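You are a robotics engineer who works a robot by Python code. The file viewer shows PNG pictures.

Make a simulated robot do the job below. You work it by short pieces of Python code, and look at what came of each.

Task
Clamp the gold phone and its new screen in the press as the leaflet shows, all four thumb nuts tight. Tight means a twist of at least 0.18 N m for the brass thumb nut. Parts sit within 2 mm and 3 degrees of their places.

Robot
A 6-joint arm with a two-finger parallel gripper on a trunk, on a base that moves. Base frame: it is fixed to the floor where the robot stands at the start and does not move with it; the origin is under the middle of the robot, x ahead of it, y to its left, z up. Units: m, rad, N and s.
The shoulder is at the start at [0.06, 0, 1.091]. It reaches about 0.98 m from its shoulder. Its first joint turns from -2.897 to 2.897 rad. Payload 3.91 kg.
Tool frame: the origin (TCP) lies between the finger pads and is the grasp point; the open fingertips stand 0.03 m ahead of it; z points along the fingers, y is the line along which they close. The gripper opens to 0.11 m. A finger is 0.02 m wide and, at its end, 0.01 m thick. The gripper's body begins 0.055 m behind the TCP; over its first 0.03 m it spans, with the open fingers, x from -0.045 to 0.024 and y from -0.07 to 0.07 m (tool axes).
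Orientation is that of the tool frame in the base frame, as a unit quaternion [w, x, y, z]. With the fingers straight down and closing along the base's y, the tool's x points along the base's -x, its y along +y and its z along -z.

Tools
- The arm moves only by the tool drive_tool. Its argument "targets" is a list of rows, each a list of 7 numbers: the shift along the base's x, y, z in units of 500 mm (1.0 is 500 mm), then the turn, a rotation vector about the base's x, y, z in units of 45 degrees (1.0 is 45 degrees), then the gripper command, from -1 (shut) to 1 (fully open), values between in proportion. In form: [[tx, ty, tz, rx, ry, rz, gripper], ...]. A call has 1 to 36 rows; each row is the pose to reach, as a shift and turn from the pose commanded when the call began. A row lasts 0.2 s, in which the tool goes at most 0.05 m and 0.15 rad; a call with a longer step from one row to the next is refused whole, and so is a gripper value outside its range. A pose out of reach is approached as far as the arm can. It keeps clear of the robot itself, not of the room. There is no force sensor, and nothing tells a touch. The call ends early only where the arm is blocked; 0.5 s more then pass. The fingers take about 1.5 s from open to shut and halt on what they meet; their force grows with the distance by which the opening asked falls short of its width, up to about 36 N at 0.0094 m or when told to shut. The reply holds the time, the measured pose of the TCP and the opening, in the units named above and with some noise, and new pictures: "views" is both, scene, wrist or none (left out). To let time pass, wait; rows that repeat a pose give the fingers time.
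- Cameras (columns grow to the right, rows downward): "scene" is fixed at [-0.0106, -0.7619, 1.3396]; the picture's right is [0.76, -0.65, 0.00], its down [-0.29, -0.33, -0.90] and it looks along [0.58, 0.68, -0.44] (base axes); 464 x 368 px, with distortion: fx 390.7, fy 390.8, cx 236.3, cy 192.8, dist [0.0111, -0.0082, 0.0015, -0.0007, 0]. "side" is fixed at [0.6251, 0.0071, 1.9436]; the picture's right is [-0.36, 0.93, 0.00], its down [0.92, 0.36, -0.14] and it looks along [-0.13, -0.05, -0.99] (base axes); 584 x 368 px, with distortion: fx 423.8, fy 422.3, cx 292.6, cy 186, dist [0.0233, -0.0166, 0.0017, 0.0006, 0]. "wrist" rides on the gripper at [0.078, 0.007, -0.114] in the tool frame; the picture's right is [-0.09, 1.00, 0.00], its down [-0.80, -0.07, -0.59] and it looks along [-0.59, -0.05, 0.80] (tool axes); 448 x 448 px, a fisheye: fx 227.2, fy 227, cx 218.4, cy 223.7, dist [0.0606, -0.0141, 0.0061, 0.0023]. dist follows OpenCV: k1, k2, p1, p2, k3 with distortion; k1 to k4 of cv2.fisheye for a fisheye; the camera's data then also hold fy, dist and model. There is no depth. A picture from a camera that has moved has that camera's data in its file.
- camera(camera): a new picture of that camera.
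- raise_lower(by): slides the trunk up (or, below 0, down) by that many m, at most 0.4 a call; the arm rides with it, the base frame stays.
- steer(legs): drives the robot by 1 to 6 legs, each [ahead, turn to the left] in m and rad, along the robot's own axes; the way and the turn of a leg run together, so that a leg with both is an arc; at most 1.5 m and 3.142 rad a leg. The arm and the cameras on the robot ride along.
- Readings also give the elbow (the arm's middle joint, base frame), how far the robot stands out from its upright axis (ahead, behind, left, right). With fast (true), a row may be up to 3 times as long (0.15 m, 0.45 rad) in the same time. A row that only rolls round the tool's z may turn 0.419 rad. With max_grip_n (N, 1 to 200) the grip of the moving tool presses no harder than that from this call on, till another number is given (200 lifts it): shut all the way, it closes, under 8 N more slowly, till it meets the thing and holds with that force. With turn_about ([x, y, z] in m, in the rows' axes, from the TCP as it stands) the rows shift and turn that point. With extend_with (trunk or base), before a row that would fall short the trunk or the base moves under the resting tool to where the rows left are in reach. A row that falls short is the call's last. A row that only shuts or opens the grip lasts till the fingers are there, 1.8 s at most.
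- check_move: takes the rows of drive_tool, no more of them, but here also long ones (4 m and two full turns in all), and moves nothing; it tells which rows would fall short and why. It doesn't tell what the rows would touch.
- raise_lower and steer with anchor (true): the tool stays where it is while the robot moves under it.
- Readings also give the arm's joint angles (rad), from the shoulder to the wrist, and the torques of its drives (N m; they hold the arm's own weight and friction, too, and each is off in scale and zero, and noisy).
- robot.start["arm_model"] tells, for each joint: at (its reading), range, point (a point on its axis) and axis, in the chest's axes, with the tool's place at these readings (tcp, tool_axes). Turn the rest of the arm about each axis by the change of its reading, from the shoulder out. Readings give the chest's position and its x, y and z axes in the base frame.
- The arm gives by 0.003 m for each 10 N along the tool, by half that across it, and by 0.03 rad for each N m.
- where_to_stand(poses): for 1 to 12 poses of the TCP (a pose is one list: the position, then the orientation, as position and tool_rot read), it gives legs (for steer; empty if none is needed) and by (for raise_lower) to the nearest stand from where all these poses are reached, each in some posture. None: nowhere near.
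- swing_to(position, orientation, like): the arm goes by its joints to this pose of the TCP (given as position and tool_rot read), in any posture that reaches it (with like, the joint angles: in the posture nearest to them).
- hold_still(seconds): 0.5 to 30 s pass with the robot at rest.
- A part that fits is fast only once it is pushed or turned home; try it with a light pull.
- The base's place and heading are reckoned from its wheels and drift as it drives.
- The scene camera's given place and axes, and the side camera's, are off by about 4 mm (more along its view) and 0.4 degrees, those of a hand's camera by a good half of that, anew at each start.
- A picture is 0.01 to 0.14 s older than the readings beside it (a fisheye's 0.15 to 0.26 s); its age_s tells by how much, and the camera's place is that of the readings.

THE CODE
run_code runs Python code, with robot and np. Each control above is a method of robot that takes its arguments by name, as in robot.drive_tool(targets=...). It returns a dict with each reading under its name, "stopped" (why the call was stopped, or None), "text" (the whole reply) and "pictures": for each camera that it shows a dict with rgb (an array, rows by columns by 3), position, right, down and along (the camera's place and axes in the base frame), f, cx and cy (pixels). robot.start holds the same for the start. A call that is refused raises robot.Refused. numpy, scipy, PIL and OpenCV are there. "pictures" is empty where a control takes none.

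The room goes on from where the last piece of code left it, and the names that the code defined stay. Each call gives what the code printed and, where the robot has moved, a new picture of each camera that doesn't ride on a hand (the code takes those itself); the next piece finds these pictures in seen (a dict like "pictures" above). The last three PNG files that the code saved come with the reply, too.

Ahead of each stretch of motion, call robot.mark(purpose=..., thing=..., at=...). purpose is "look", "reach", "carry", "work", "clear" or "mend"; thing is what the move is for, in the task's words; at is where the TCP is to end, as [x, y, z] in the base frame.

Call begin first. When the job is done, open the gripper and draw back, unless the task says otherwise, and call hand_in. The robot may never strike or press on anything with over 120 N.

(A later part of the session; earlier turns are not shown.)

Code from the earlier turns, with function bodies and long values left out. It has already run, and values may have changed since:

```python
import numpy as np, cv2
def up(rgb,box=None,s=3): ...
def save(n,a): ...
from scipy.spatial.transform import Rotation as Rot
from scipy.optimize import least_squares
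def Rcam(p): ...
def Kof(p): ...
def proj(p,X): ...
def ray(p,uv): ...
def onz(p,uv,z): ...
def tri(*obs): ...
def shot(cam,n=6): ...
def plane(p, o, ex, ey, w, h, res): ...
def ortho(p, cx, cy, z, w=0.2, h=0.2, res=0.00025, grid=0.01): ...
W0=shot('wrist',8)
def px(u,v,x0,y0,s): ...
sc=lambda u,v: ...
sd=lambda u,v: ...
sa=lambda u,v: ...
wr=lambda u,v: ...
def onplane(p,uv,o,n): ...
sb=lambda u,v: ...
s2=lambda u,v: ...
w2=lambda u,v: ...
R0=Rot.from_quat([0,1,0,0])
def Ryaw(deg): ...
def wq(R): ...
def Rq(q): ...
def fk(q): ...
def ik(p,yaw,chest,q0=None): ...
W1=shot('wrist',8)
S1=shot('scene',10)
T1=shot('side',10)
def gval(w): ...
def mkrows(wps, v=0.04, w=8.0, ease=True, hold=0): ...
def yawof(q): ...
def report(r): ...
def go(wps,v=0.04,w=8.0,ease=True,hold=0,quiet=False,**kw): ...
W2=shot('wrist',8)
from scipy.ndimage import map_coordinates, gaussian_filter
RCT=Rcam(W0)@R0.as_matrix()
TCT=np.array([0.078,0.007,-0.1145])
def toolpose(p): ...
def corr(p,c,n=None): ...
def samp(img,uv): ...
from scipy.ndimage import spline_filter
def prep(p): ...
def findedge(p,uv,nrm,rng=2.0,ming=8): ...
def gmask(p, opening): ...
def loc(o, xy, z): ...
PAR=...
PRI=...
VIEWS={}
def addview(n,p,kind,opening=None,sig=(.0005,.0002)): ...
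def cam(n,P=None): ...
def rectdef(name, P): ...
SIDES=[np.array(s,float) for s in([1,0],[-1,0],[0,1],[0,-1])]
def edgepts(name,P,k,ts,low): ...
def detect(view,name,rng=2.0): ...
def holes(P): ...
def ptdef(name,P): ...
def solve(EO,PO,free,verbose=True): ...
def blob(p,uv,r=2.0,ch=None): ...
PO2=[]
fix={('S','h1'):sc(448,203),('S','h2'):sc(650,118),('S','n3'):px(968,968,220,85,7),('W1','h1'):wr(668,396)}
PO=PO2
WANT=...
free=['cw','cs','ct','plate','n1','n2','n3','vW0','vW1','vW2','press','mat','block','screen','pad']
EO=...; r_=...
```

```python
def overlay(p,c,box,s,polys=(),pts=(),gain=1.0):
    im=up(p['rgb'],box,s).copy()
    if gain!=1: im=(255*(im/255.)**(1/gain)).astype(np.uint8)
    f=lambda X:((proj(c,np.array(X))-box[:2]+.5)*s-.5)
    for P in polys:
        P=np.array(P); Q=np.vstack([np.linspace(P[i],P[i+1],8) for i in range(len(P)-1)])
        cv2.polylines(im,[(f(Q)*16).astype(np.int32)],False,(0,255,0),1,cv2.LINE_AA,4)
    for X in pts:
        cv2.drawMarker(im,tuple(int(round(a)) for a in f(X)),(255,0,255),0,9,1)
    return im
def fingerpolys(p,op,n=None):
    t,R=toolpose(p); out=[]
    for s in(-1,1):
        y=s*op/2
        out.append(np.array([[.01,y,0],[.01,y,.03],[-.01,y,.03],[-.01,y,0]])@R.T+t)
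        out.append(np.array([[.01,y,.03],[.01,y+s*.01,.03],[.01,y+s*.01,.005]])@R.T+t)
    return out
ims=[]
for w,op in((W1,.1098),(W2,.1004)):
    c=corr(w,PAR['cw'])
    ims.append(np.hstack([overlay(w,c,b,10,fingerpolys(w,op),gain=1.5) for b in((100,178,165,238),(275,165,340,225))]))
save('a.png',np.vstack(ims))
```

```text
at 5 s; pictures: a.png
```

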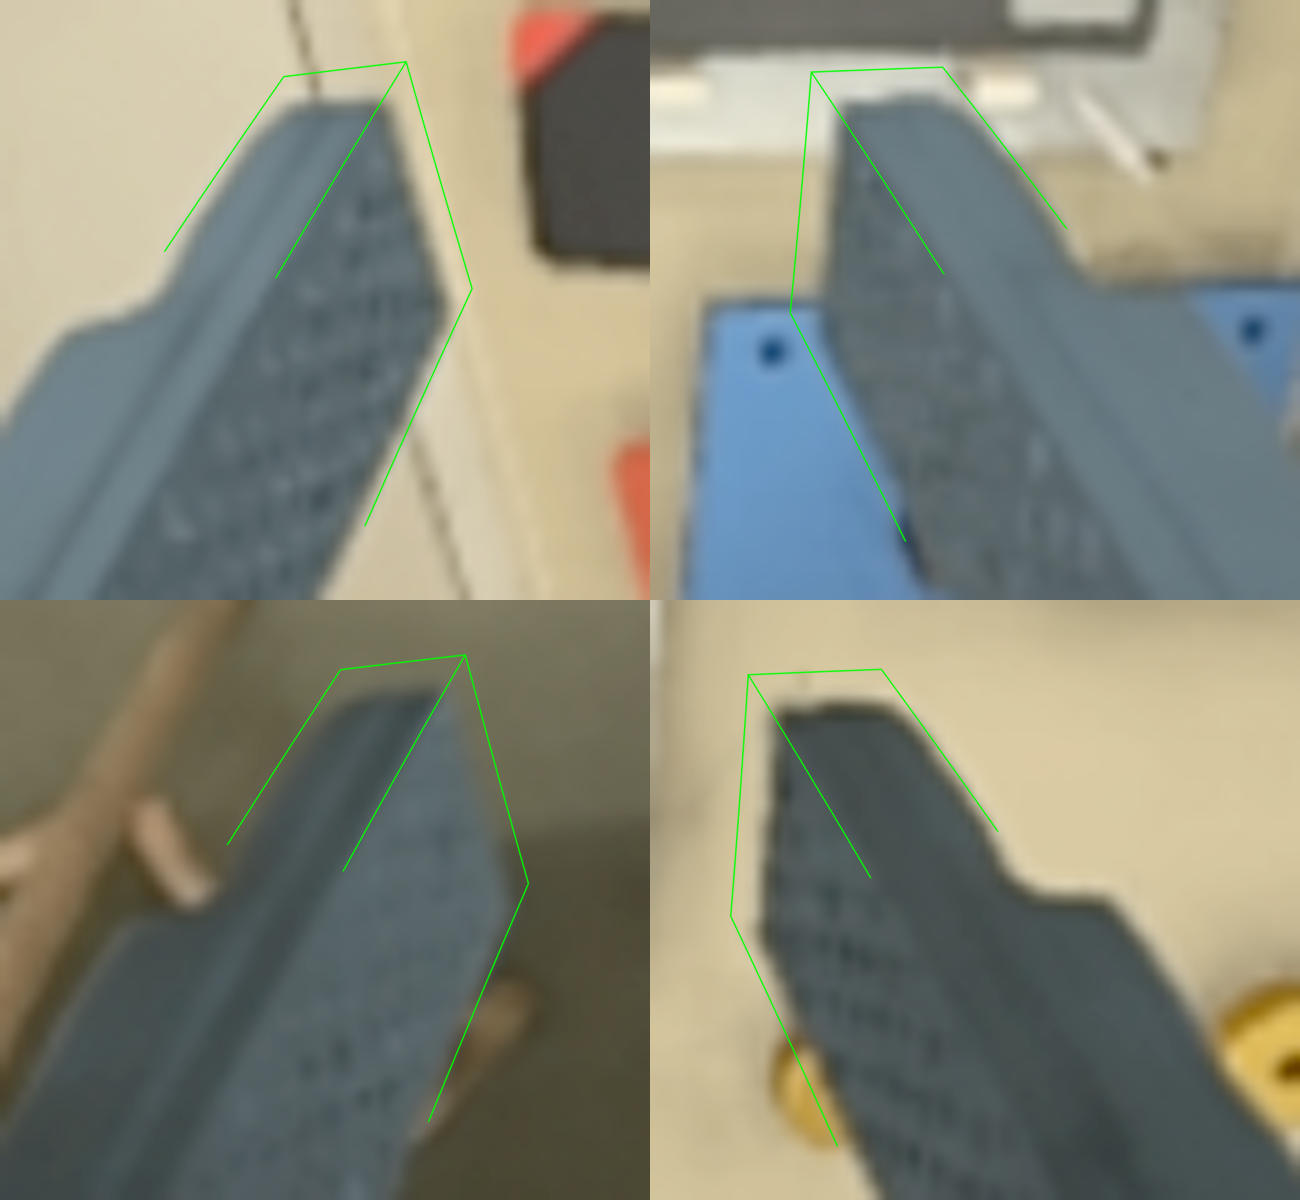

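```python
OPEN=dict(W0=.1098,W1=.1098,W2=.1004)
PAR['fing']=np.array([.03,.0097,0.]); PRI['fing']=(PAR['fing'].copy(),np.array([.0005,.0005,.0003]))
_pt0=ptdef
def ptdef(name,P):
    if isinstance(name,tuple):
        if name[0]=='f':
            _,v,sx,sy=name; t,R=toolpose(VIEWS[v]['p']); f=P['fing']; n=P['v'+v]; c0=VIEWS[v]['p']['position']
            X=R@np.array([sx*f[1],sy*(OPEN[v]/2+f[2]),f[0]])+t
            return c0+n[3:6]+Rot.from_rotvec(-n[:3]).apply(X-c0)
        return name[1](P)
    return _pt0(name,P)
FP=[('W1',1,-1,px(388,102,100,178,10)),('W1',-1,-1,px(449,305,100,178,10)),('W1',1,1,px(190,103,275,165,10)),('W1',-1,1,px(174,325,275,165,10)),
    ('W2',1,-1,px(447,90,100,178,10)),('W2',-1,-1,px(508,305,100,178,10)),('W2',1,1,px(129,112,275,165,10)),('W2',-1,1,px(109,335,275,165,10))]
PF=[(v,('f',v,sx,sy),np.array(u),.4) for v,sx,sy,u in FP]
PO=[p for p in PO if (p[0],p[1]) not in(('S','h2'),('W1','h1'))]
WANT=dict(S='press mat block screen pad',T='press mat plate block screen pad',W0='block screen',W1='press mat block screen pad',W2='press mat')
free=['cw','cs','ct','plate','n1','n2','n3','vW0','vW1','vW2','press','mat','block','screen','pad','fing']
for rng in(2,1.5):
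    EO=sum([detect(v,n,rng) for v,ns in WANT.items() for n in ns.split()],[])
    r_=solve(EO,PO+PF,free,rng==1.5)
print([x.round(1) for x in r_[len(EO):]])
print('cam shift in tool',RCT.T@PAR['cw'][3:]*1000)
ims=[]
for w,op in((W1,.1098),(W2,.1004)):
    c=corr(w,PAR['cw'])
    ims.append(np.hstack([overlay(w,c,b,10,fingerpolys(w,op),gain=1.5) for b in((100,178,165,238),(275,165,340,225))]))
save('a.png',np.vstack(ims))
```

```text
cw [ 1.3 -6.3  0.7  0.7 -0.2  2.8] +- [1.4 1.3 1.2 0.3 0.4 0.8]
cs [-2.5  2.9 -2.8  2.7  4.5  6.4] +- [2.1 1.8 1.7 1.7 2.1 1.6]
ct [ 3.7 -2.8  4.9 -3.6 -0.1  7. ] +- [2.7 2.2 1.1 2.6 3.1 1.3]
plate [ 660.4 -131.4   -7.   815.6  119.6  154.6   96.1  123.4] +- [0.4 0.4 1.8 1.1 0.5 0.5 0.3 0.3]
n1 [ 597.2 -294.9  813.8] +- [0.7 0.5 1.3]
n2 [ 672.4 -296.2  813.5] +- [0.6 0.5 1.2]
n3 [ 807.8 -292.7  813.8] +- [0.8 0.7 1.4]
vW0 [ 0.1  0.7  0.   1.2 -0.1  0.5] +- [0.9 0.9 0.9 0.6 0.6 0.7]
vW1 [-0.1 -0.1 -0.2 -0.1  0.   0.1] +- [0.5 0.5 0.5 0.2 0.2 0.2]
vW2 [-0.  0.  0.  0. -0. -0.] +- [0.5 0.5 0.5 0.2 0.2 0.2]
press [ 501.1 -184.6  -31.3  812.4  120.8  187.6] +- [0.3 0.3 1.8 1.  0.3 0.4]
mat [  2.3  71.9 151.6] +- [0.3 0.2 0.3]
block [ 468.5 -422.8  -30.7  809.4   43.5   69.4] +- [0.4 0.5 6.6 1.1 0.4 0.3]
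screen [ 579.1 -429.7 -166.   810.6   67.   147.4] +- [0.5 0.5 3.7 1.1 0.3 0.4]
pad [ 690.8 -426.6  -21.7  813.6   70.9  149.8] +- [0.6 0.6 4.9 1.2 0.4 0.4]
fing [29.8  9.   0.4] +- [0.5 0.1 0.2]
[array([-0., -0.]), array([0. , 0.1]), array([-0.1,  0.1]), array([-0.,  0.]), array([-0.1,  0.1]), array([ 0.1, -0.1]), array([-0. , -0.1]), array([-0.1, -0.1]), array([-0.2,  0.1]), array([-0.2,  0.1]), array([ 0.1, -0. ]), array([-0.1, -0. ]), array([-0.1, -0.1]), array([ 0.1, -0.2]), array([-0.1, -0. ]), array([0., 0.]), array([ 0., -0.]), array([0.1, 0.2]), array([ 0.3, -0.3]), array([-0.1,  0.1]), array([0.1, 0.2]), array([-0. ,  0.1]), array([-0. , -0.1]), array([-0.,  0.]), array([0. , 0.1]), array([-0.1, -0. ]), array([-0.1, -0.1]), array([-0. , -0.4]), array([0.1, 0.3]), array([0.2, 0.3]), array([-0.4,  0.4]), array([0.1, 0.2]), array([-0. , -0.2]), array([-0.2, -0.3]), array([ 0. , -0.2])]
cam shift in tool [-1.57293896  0.54343064  2.37040986]
at 5 s; pictures: a.png
```

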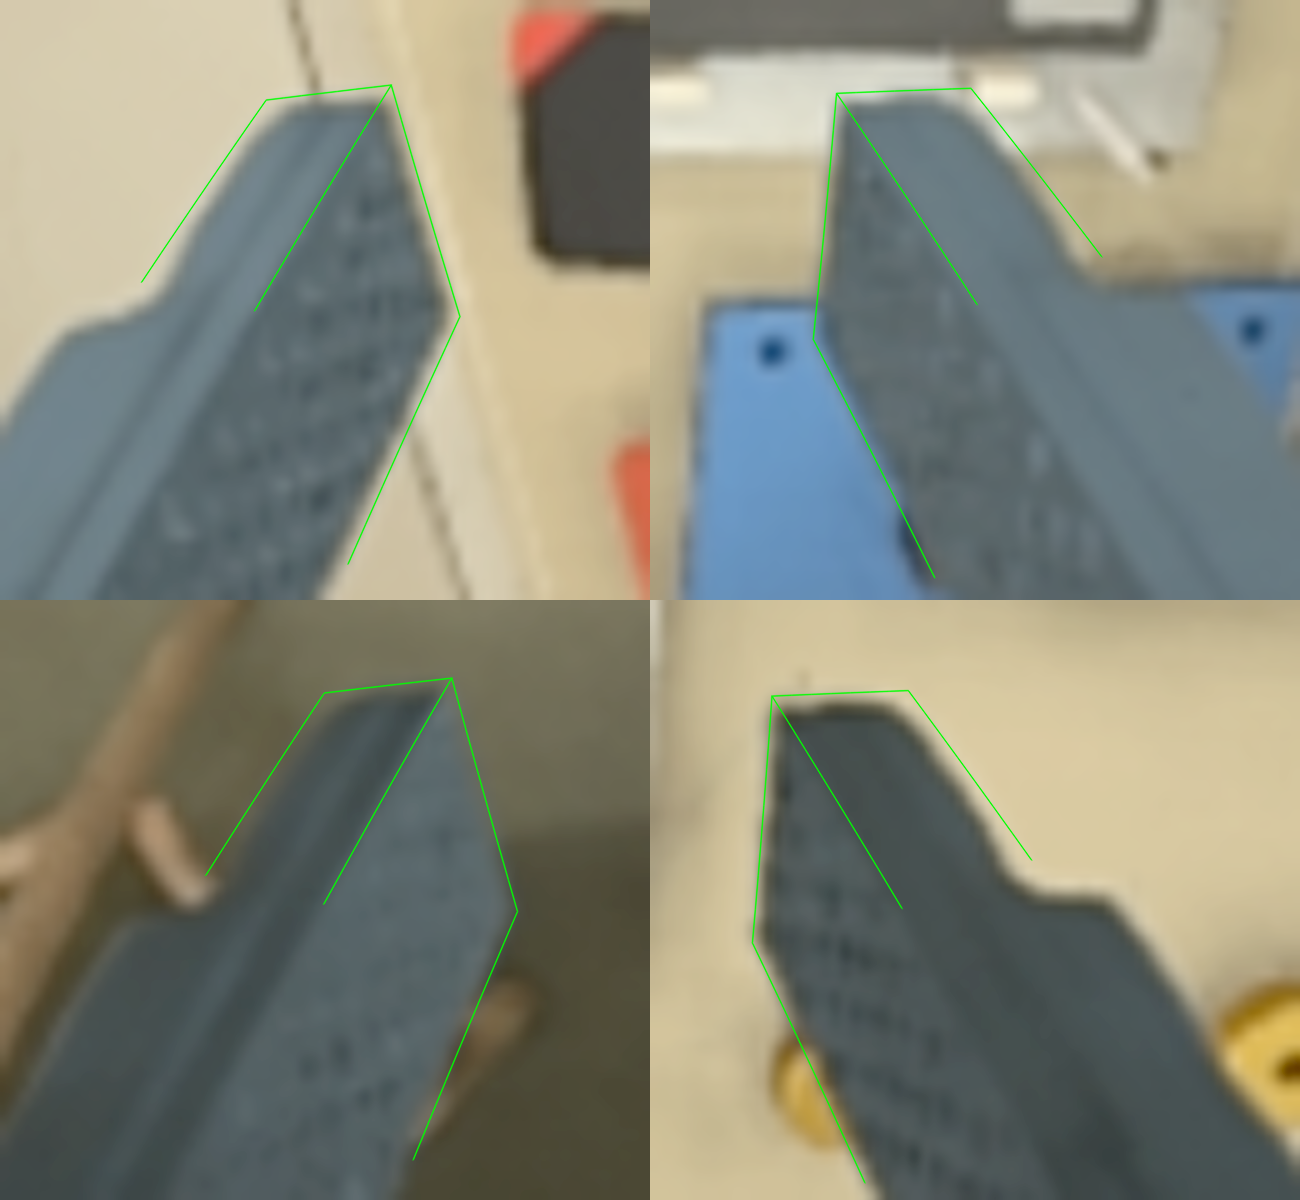

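```python
PAR['phone']=np.array([.646,.302,0.,.811,.072,.152]); PAR['pink']=np.array([.74,.40,-.025,.81,.072,.15])
PRI['phone']=(PAR['phone'].copy(),np.array([.01,.01,.1,.001,.002,.002]))
for rng in(3,2):
    E=detect('T','phone',rng); solve(E,[],['phone'],rng==2)
wp=[([0.50,0.12,0.985],-90,0.095),([0.555,0.31,0.965],-90,0.09),([0.646,0.322,0.905],-90,0.088)]
rows,Q=mkrows(wp,.045); print(len(rows),robot.check_move(targets=rows)['text']); print(Q[:,:3].round(3))
r=go(wp,.045)
W3=shot('wrist',8); S3=shot('scene',6)
print(toolpose(W3)[0])
save('a.png',up(W3['rgb'],None,3)); save('b.png',up(S3['rgb'],(110,60,290,230),5))
```

```text
phone [645.5 301.1   4.8 811.   73.2 152. ] +- [0.2 1.1 5.8 1.  0.5 2. ]
17 every row is in reach
[[ 0.485 -0.149  0.985]
 [ 0.486 -0.111  0.985]
 [ 0.487 -0.073  0.985]
 [ 0.489 -0.036  0.985]
 [ 0.491  0.002  0.985]
 [ 0.493  0.039  0.985]
 [ 0.496  0.076  0.985]
 [ 0.499  0.112  0.985]
 [ 0.504  0.152  0.984]
 [ 0.511  0.196  0.982]
 [ 0.52   0.24   0.979]
 [ 0.532  0.278  0.974]
 [ 0.547  0.304  0.968]
 [ 0.564  0.313  0.96 ]
 [ 0.593  0.319  0.942]
 [ 0.629  0.322  0.917]
 [ 0.646  0.322  0.905]]
t 8.6 stopped None pos [0.6454, 0.324, 0.9062] cmd [0.646 0.322 0.905] rpy [  0.    -0.32 -90.16] cmdyaw -90.0 open 0.0884
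  q [-0.565, 0.801, 0.0, 1.545, -0.005, 0.799, 2.143] tau [-0.88, -18.51, 0.06, -4.78, -0.06, -0.25, -0.08] chest [0.0725, 0.0006, 1.0911]
[0.64494449 0.32270123 0.90600803]
at 9 s; pictures: scene, side, a.png, b.png
```

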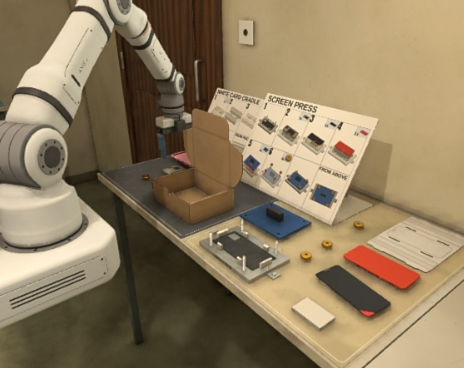

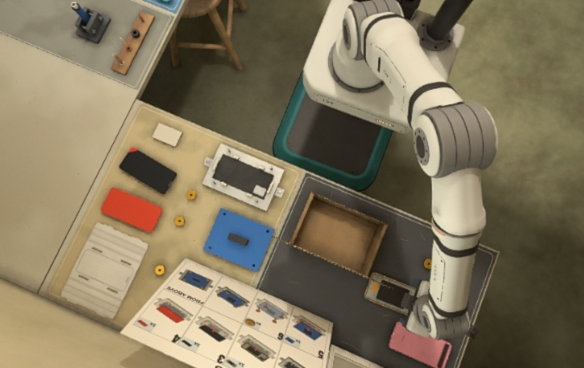

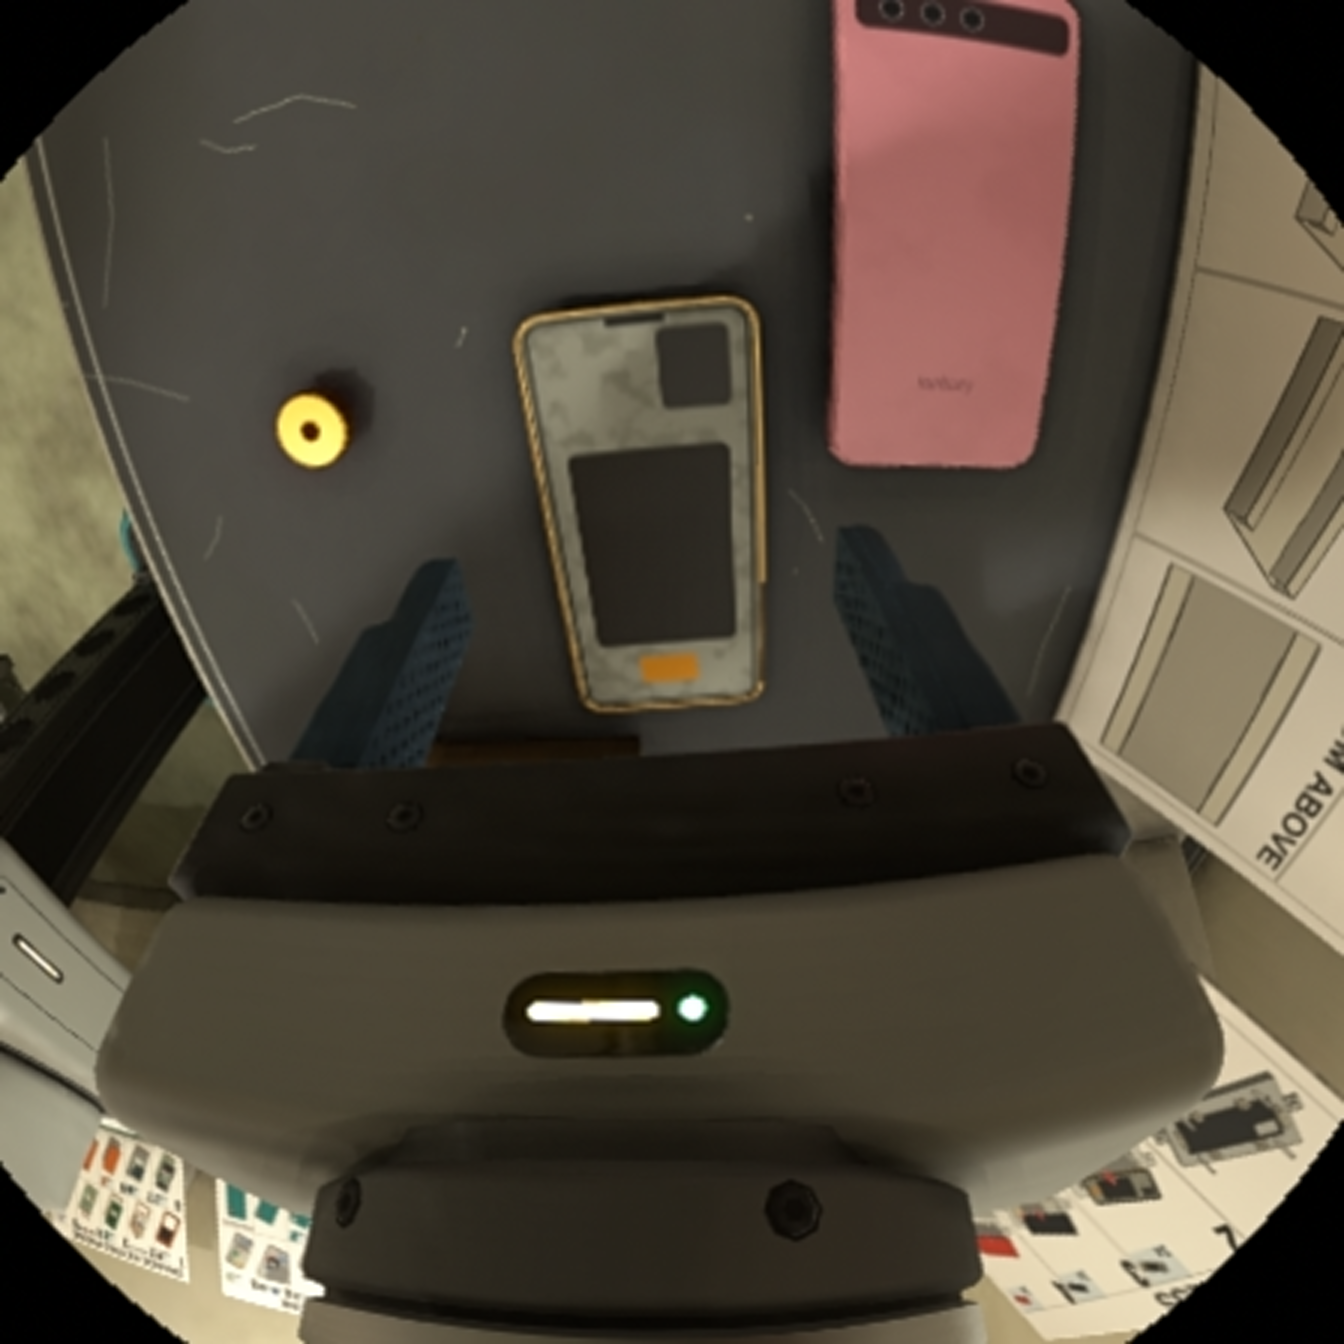

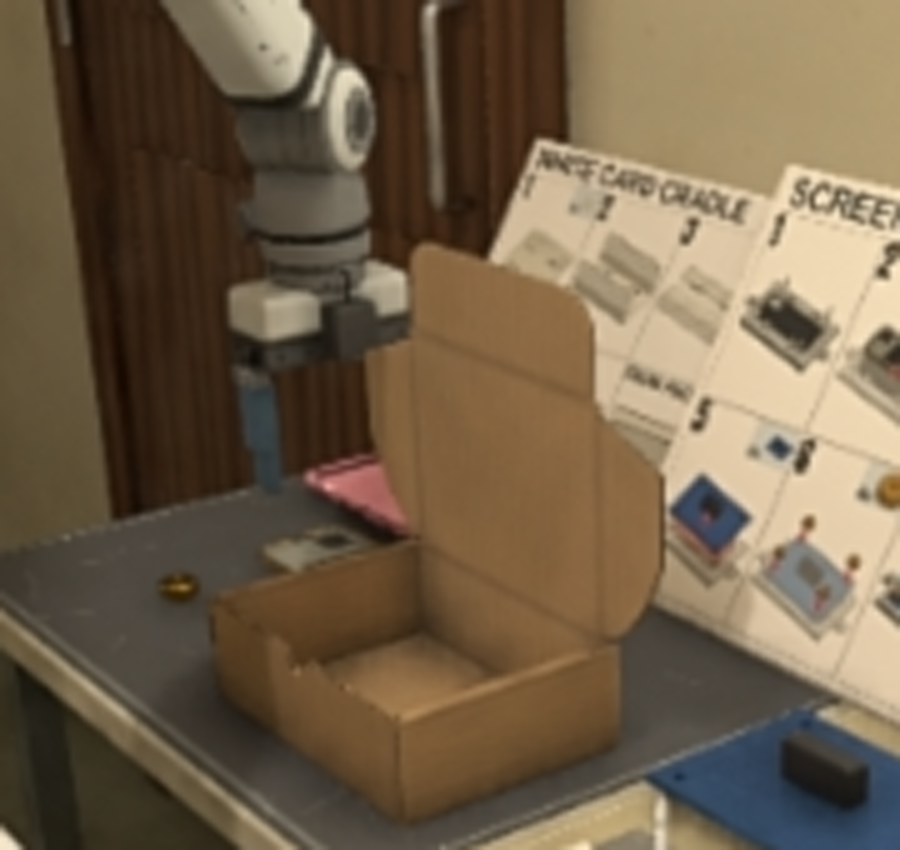

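```python
addview('W3',W3,'cw',.0884); OPEN['W3']=.0884
PO.append(('W3','n4',blob(W3,px(310,431,0,0,3),4,0),.3))
PO.append(('S','n4',blob(S1,px(178,582,110,60,5),1.8,0),1.0))
free+=['vW3','n4']
r_=solve(EO,PO+PF,free,True); print([x.round(1) for x in r_[len(EO)+len(PO)-2:len(EO)+len(PO)]])
A=cam('W3'); B=cam('T'); C=cam('S')
save('a.png',np.vstack([ortho(A,.646,.31,.809,.22,.11,.0002,.01),ortho(B,.646,.31,.809,.22,.11,.0002,.01)]))
save('b.png',np.vstack([ortho(C,.646,.31,.809,.22,.11,.0002,.01),ortho(cam('W1'),.646,.31,.809,.22,.11,.0002,.01)]))
save('c.png',up(S1['rgb'],(135,145,205,190),16))
```

```text
cw [ 1.  -6.1  0.8  0.7 -0.2  2.8] +- [1.4 1.3 1.2 0.3 0.4 0.9]
cs [-2.2  2.8 -2.8  2.5  4.5  5.7] +- [2.  1.8 1.8 1.8 2.1 1.8]
ct [ 4.  -4.1  4.9 -4.8 -0.4  5.4] +- [2.7 2.4 1.3 2.7 3.1 2.2]
plate [ 660.6 -131.3   -7.2  815.1  119.8  154.9   96.2  123.6] +- [0.5 0.4 2.  1.  0.5 0.6 0.3 0.3]
n1 [ 597.3 -295.   813.4] +- [0.7 0.5 1.3]
n2 [ 672.6 -296.3  813. ] +- [0.6 0.6 1.2]
n3 [ 808.2 -292.8  813.3] +- [0.9 0.7 1.3]
vW0 [ 0.2  0.7  0.1  1.2 -0.1  0.5] +- [0.9 0.9 0.9 0.6 0.6 0.7]
vW1 [-0.1 -0.1 -0.1 -0.1  0.   0.1] +- [0.5 0.5 0.5 0.2 0.2 0.2]
vW2 [-0.1  0.   0.   0.   0.  -0.1] +- [0.5 0.5 0.5 0.2 0.2 0.2]
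press [ 501.1 -184.6  -31.3  812.   121.   187.8] +- [0.3 0.3 1.9 1.  0.4 0.5]
mat [  2.3  72.  151.7] +- [0.3 0.3 0.4]
block [ 468.4 -423.   -30.8  809.    43.6   69.5] +- [0.4 0.5 6.6 1.1 0.5 0.3]
screen [ 579.2 -429.9 -166.1  810.1   67.1  147.5] +- [0.5 0.6 3.8 1.1 0.3 0.4]
pad [ 691.  -426.8  -21.9  813.1   71.   149.9] +- [0.6 0.6 5.  1.2 0.4 0.4]
fing [29.8  9.   0.4] +- [0.5 0.1 0.3]
vW3 [ 0.  0. -0.  0. -0. -0.] +- [0.5 0.5 0.5 0.2 0.2 0.2]
n4 [537.6 354.1 813.4] +- [0.9 0.7 1.9]
[array([0.1, 0. ]), array([-0.1,  0.3])]
at 9 s; pictures: a.png, b.png, c.png
```

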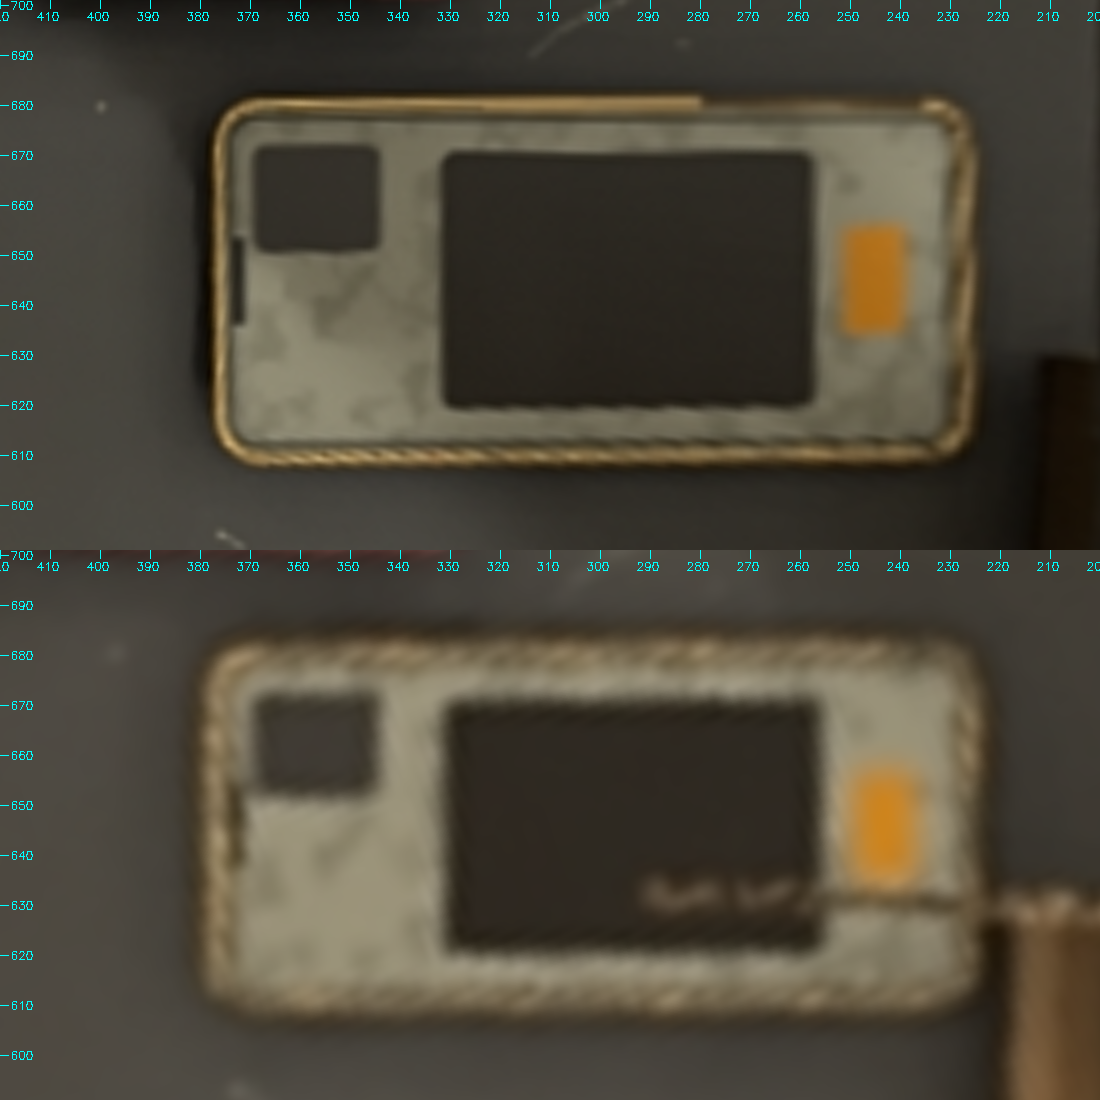

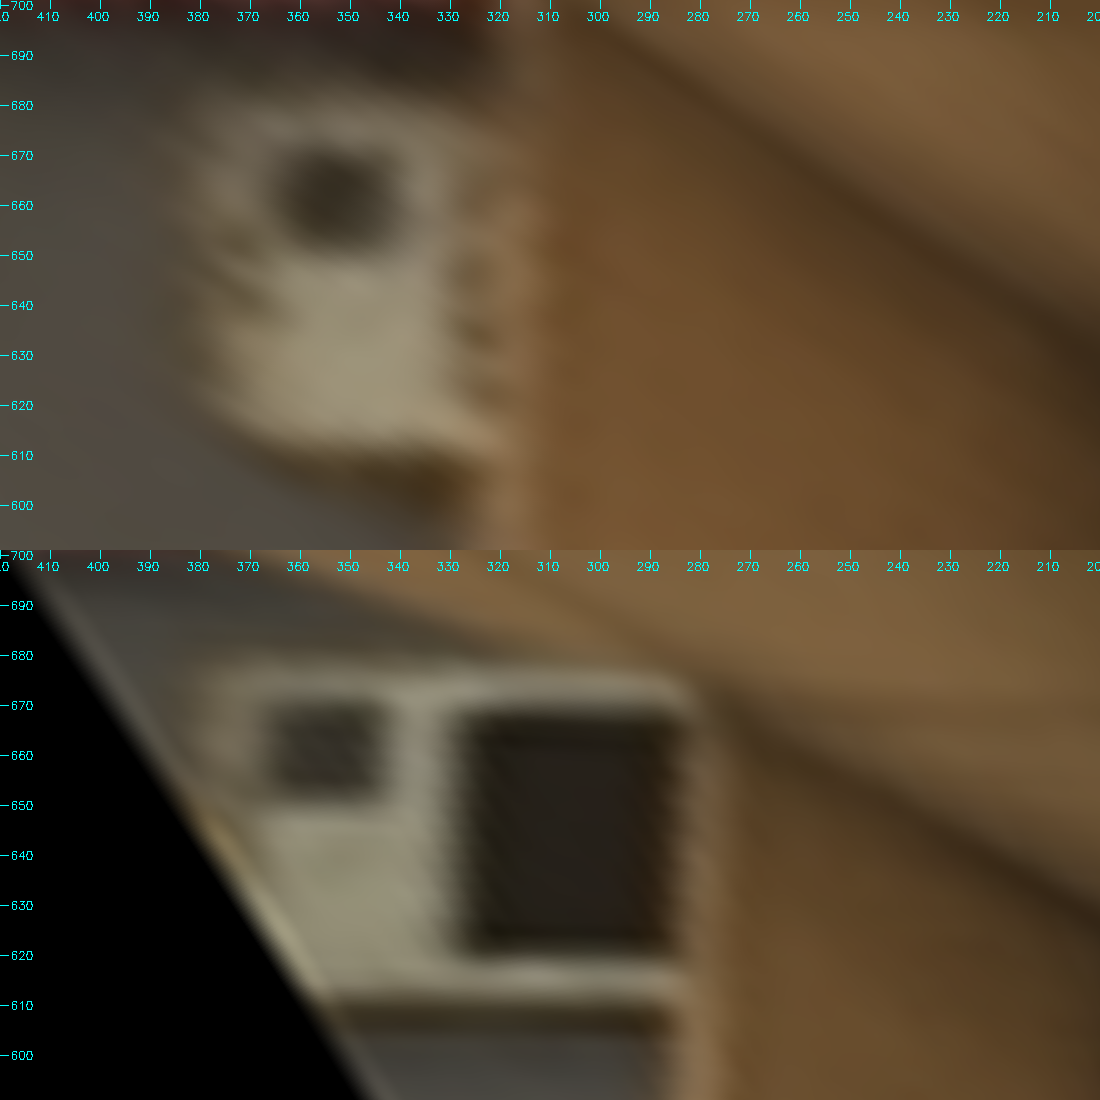

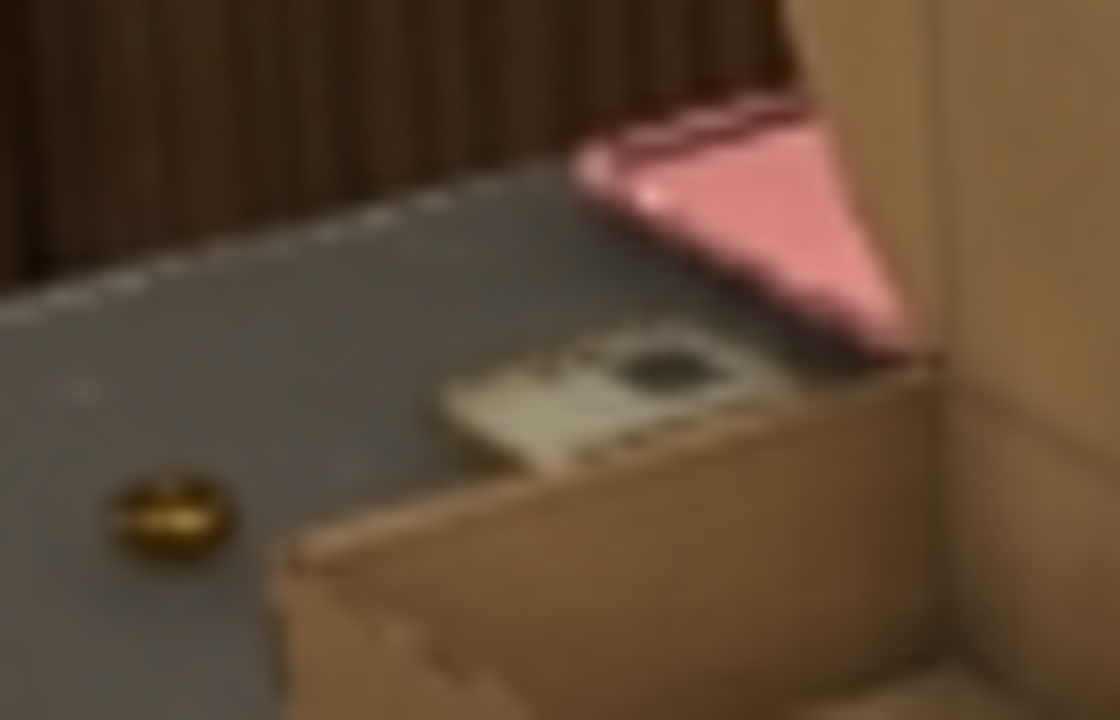

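```python
for nm,a,b in [('speck',('W2',blob(W2,px(1081,537,0,0,3),2)),('T',blob(T1,proj(cam('T'),[.7055,-.241,.80]),1.6))),('dot',('W3',px(749,217,0,0,3)),('T',proj(cam('T'),[.6808,.3968,.809])))]:
    print(nm,tri((cam(a[0]),a[1]),(cam(b[0]),b[1])))
print(onz(cam('S'),sb(482,1080),.8),onz(cam('S'),sb(482,1080),.802),tri((cam('S'),sb(480,910)),(cam('T'),sd(846,308))))
robot.mark(purpose='reach',thing='gold phone',at=[0.645,0.312,0.832])
r=go([([0.6458,0.3125,0.865],-89.7,0.086),([0.6458,0.3115,0.8315],-89.7,0.086)],v=[.03,.018])
W4=shot('wrist',4); print(toolpose(W4)[0])
save('a.png',up(W4['rgb'],(100,80,350,270),5))
```

```text
speck (array([ 0.70650387, -0.24317112,  0.80015154]), [array([ 0.24, -0.47]), array([-0.23, -0.23])])
dot (array([0.68112902, 0.39985858, 0.80016789]), [array([ 0.11, -0.03]), array([ 0.  , -0.04])])
[0.48253104 0.00779381 0.8       ] [0.48069572 0.00490896 0.802     ] (array([0.48210472, 0.00307001, 0.86602304]), [array([-0.26, -0.01]), array([-0.22,  0.14])])
t 9.9 stopped None pos [0.6441, 0.313, 0.8323] cmd [0.6458 0.3115 0.8315] rpy [-8.000e-02 -4.000e-01 -8.968e+01] cmdyaw -89.7 open 0.0865
  q [-0.55, 0.915, 0.0, 1.562, -0.009, 0.668, 2.121] tau [-0.83, -18.53, -0.08, -4.35, 0.07, -0.19, -0.14] chest [0.0726, 0.0006, 1.0911]
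[0.64532454 0.31178032 0.83326259]
at 10 s; pictures: scene, side, a.png
```

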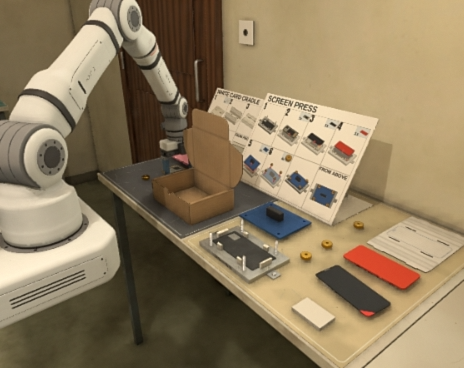

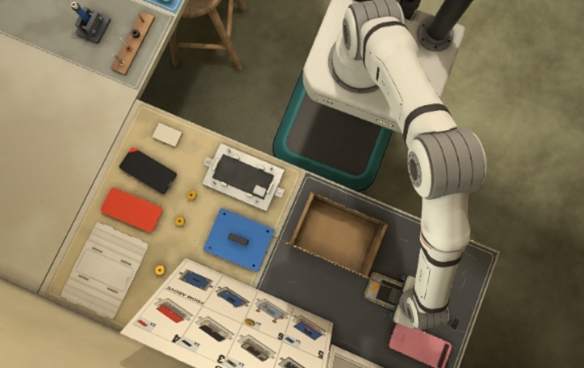

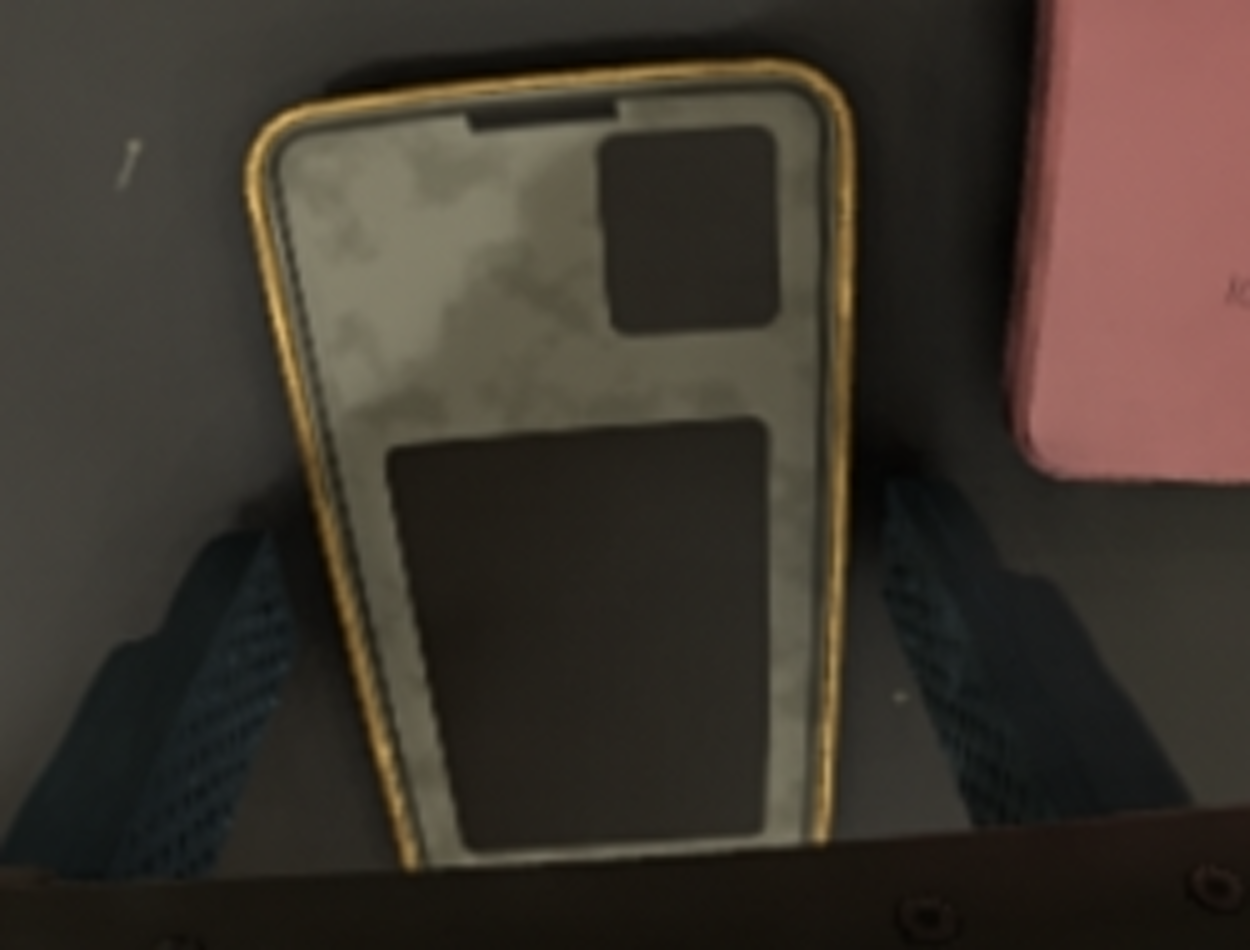

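```python
addview('W4',W4,'cw',.0865); OPEN['W4']=.0865
_rd0=rectdef
def rectdef(name,P):
    if name.startswith('batt'): o=P[name]; return o,o[3],o[4],o[5],0.,'sil',.005
    return _rd0(name,P)
PAR['batt']=np.array([.645,.2945,.004,.808,.051,.074])
free+=['vW4','batt']; WANT.update(W3='batt',W4='batt'); WANT['T']+=' batt'
for rng in(3,1.5):
    EO=sum([detect(v,n,rng) for v,ns in WANT.items() for n in ns.split()],[])
    r_=solve(EO,PO+PF,free,rng==1.5)
robot.mark(purpose='reach',thing='gold phone',at=[0.645,0.312,0.832])
r=go([([0.6458,0.3115,0.8303],None,0.078)],quiet=True)
r=go([(None,None,0.0)],max_grip_n=20)
W5=shot('wrist',4); print(toolpose(W5)[0])
save('a.png',np.vstack([ortho(corr(w,PAR['cw']),.646,.31,.8085,.22,.11,.0002,.01) for w in(W4,W5)]))
```

```text
cw [-0.1 -6.5  0.5  0.6 -0.   3.2] +- [1.3 1.2 1.  0.3 0.4 0.8]
cs [-2.4  2.8 -2.9  2.5  4.9  6.7] +- [2.  1.7 1.7 1.6 2.1 1.7]
ct [ 3.6 -3.8  4.7 -4.6  0.   6.9] +- [2.6 2.1 0.7 2.4 3.  1.5]
plate [ 660.4 -131.4   -7.6  815.1  119.6  154.6   96.1  123.4] +- [0.3 0.4 1.7 1.  0.5 0.5 0.3 0.3]
n1 [ 597.1 -294.9  813.4] +- [0.7 0.5 1.3]
n2 [ 672.3 -296.2  812.9] +- [0.6 0.5 1.2]
n3 [ 807.7 -292.7  813.3] +- [0.8 0.6 1.3]
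vW0 [ 0.2  0.8  0.1  1.4 -0.1  0.6] +- [0.9 0.9 0.9 0.6 0.6 0.7]
vW1 [-0.   0.  -0.1 -0.   0.   0.1] +- [0.5 0.5 0.5 0.2 0.2 0.2]
vW2 [-0.1 -0.1  0.1 -0.1  0.  -0.1] +- [0.5 0.5 0.5 0.2 0.2 0.2]
press [ 501.  -184.6  -31.5  811.9  120.9  187.6] +- [0.2 0.3 1.7 0.9 0.3 0.4]
mat [  2.3  71.9 151.5] +- [0.3 0.2 0.4]
block [ 468.3 -422.7  -30.9  809.    43.5   69.4] +- [0.4 0.5 6.6 1.1 0.4 0.3]
screen [ 578.9 -429.6 -166.2  810.1   67.   147.3] +- [0.4 0.5 3.6 1.  0.3 0.4]
pad [ 690.7 -426.6  -21.3  813.2   70.9  149.7] +- [0.5 0.5 5.  1.1 0.4 0.4]
fing [29.8  9.   0.3] +- [0.5 0.1 0.2]
vW3 [-0.6  0.5 -0.3  0.4  0.4 -0.2] +- [0.5 0.5 0.5 0.2 0.2 0.2]
n4 [537.4 354.1 811.6] +- [0.7 0.5 1.4]
vW4 [ 0.4 -0.3  0.2 -0.3 -0.4  0.2] +- [0.5 0.5 0.5 0.2 0.2 0.2]
batt [645.7 293.6   6.1 805.5  51.5  76.2] +- [0.2 0.5 3.  1.1 0.2 0.3]
t 11.1 stopped None pos [0.6438, 0.3133, 0.8323] cmd [0.6458 0.3115 0.8303] rpy [-8.000e-02 -2.400e-01 -8.968e+01] cmdyaw -89.7 open 0.0719
  q [-0.55, 0.915, 0.0, 1.562, -0.005, 0.667, 2.119] tau [-0.41, -17.67, 0.13, -3.88, -0.01, -0.33, -0.12] chest [0.0723, 0.0005, 1.0911]
[0.64494064 0.31208846 0.83322398]
at 11 s; pictures: scene, side, a.png
```

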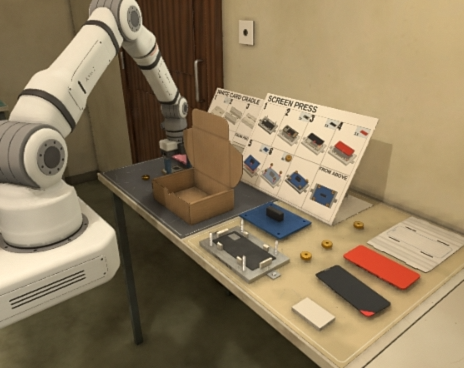

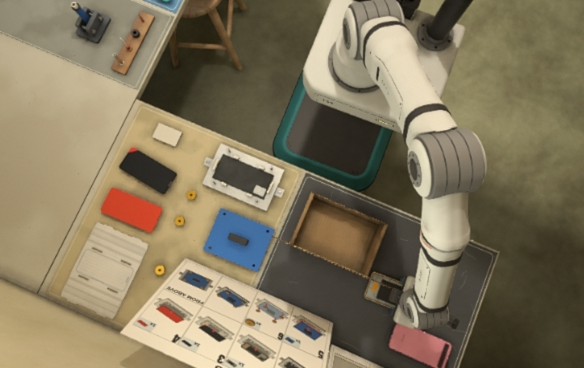

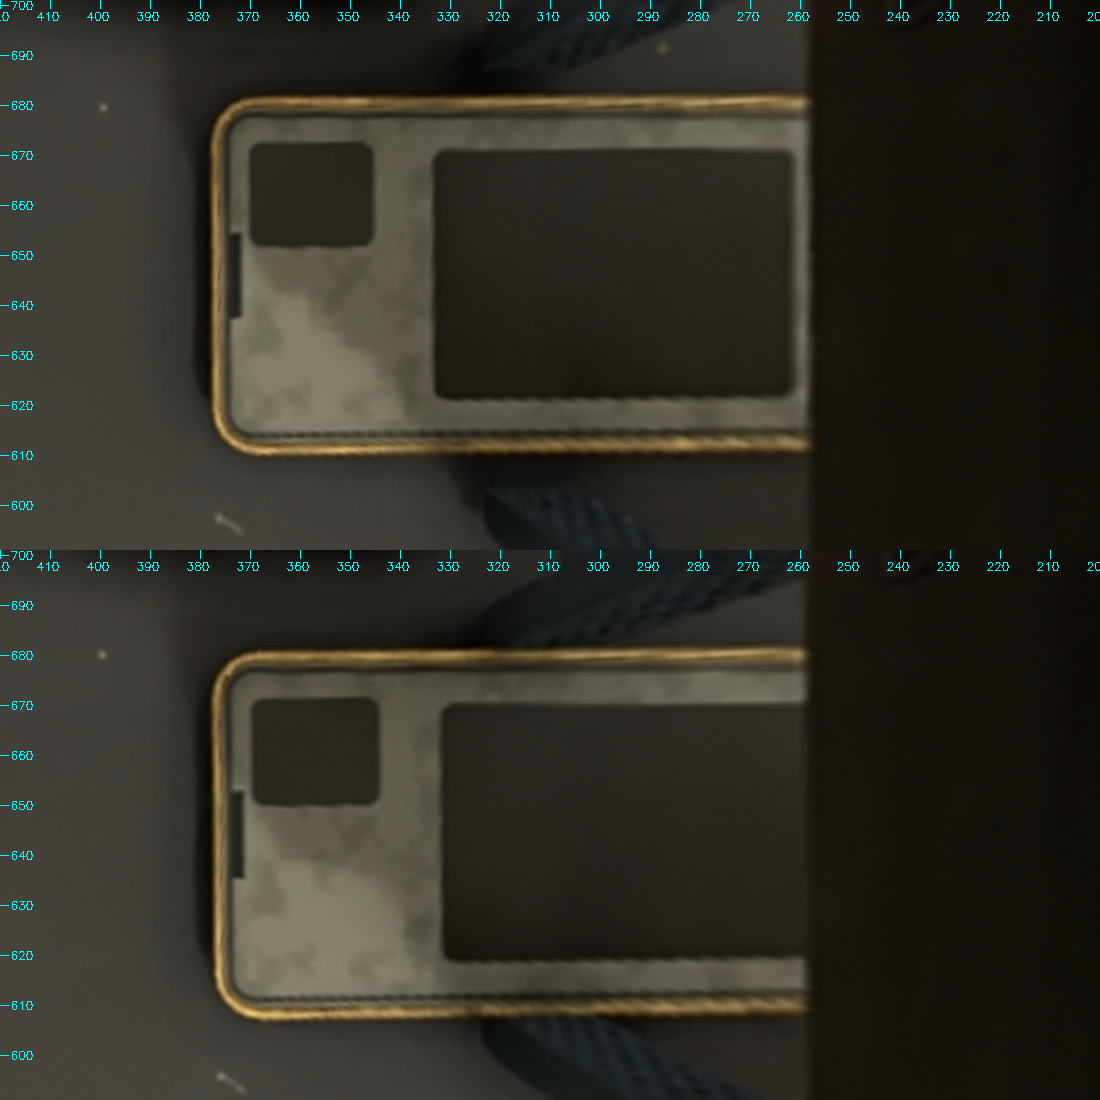

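```python
print(W4['age_s'],W5['age_s'],W3['age_s'],W2['age_s'],W1['age_s'])
for w in (W3,W4,W5):
    c=corr(w,PAR['cw']); o=[]
    for X in([.681,.3998,.80],[.5945,.3762,.80]):
        u=proj(c,X); I=w['rgb'].astype(float).mean(-1); a,b=np.round(u).astype(int); sub=I[b-5:b+6,a-5:a+6]; j,i=np.unravel_index(sub.argmax(),sub.shape)
        q=dict(w); q['rgb']=255-w['rgb']; uv=blob(q,(a-5+i,b-5+j),2); o.append(onz(c,uv,.80))
    print(np.round(o,4).tolist(),np.linalg.norm(o[0]-o[1]), w['position'])
r=robot.hold_still(seconds=0.5); report(r)
W5b=shot('wrist',4); print(toolpose(W5b)[0],np.abs(W5b['rgb'].astype(float)-W5['rgb']).mean())
save('a.png',np.hstack([up(w['rgb'],(100,20,350,270),3) for w in (W4,W5b)]))
```

```text
0.184 0.169 0.166 0.195 0.171
[[0.6808, 0.3998, 0.8], [0.5915, 0.3744, 0.8]] 0.09280851087687406 [0.6524 0.4014 1.02  ]
[[0.6813, 0.4001, 0.8], [0.5939, 0.3752, 0.8]] 0.09083314860010469 [0.6518 0.3905 0.9473]
[[0.6819, 0.4003, 0.8], [0.5922, 0.375, 0.8]] 0.0931869017916268 [0.6515 0.3906 0.9474]
t 11.6 stopped None pos [0.6438, 0.3133, 0.8323] cmd [0.6458 0.3115 0.8303] rpy [-8.000e-02 -2.400e-01 -8.968e+01] cmdyaw -89.7 open 0.0719
  q [-0.55, 0.915, 0.0, 1.562, -0.005, 0.667, 2.119] tau [-0.27, -17.47, 0.07, -4.11, 0.04, -0.28, -0.14] chest [0.0723, 0.0005, 1.0911]
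[0.64496959 0.31207452 0.83323191] 2.7534063430059526
at 12 s; pictures: scene, side, a.png
```

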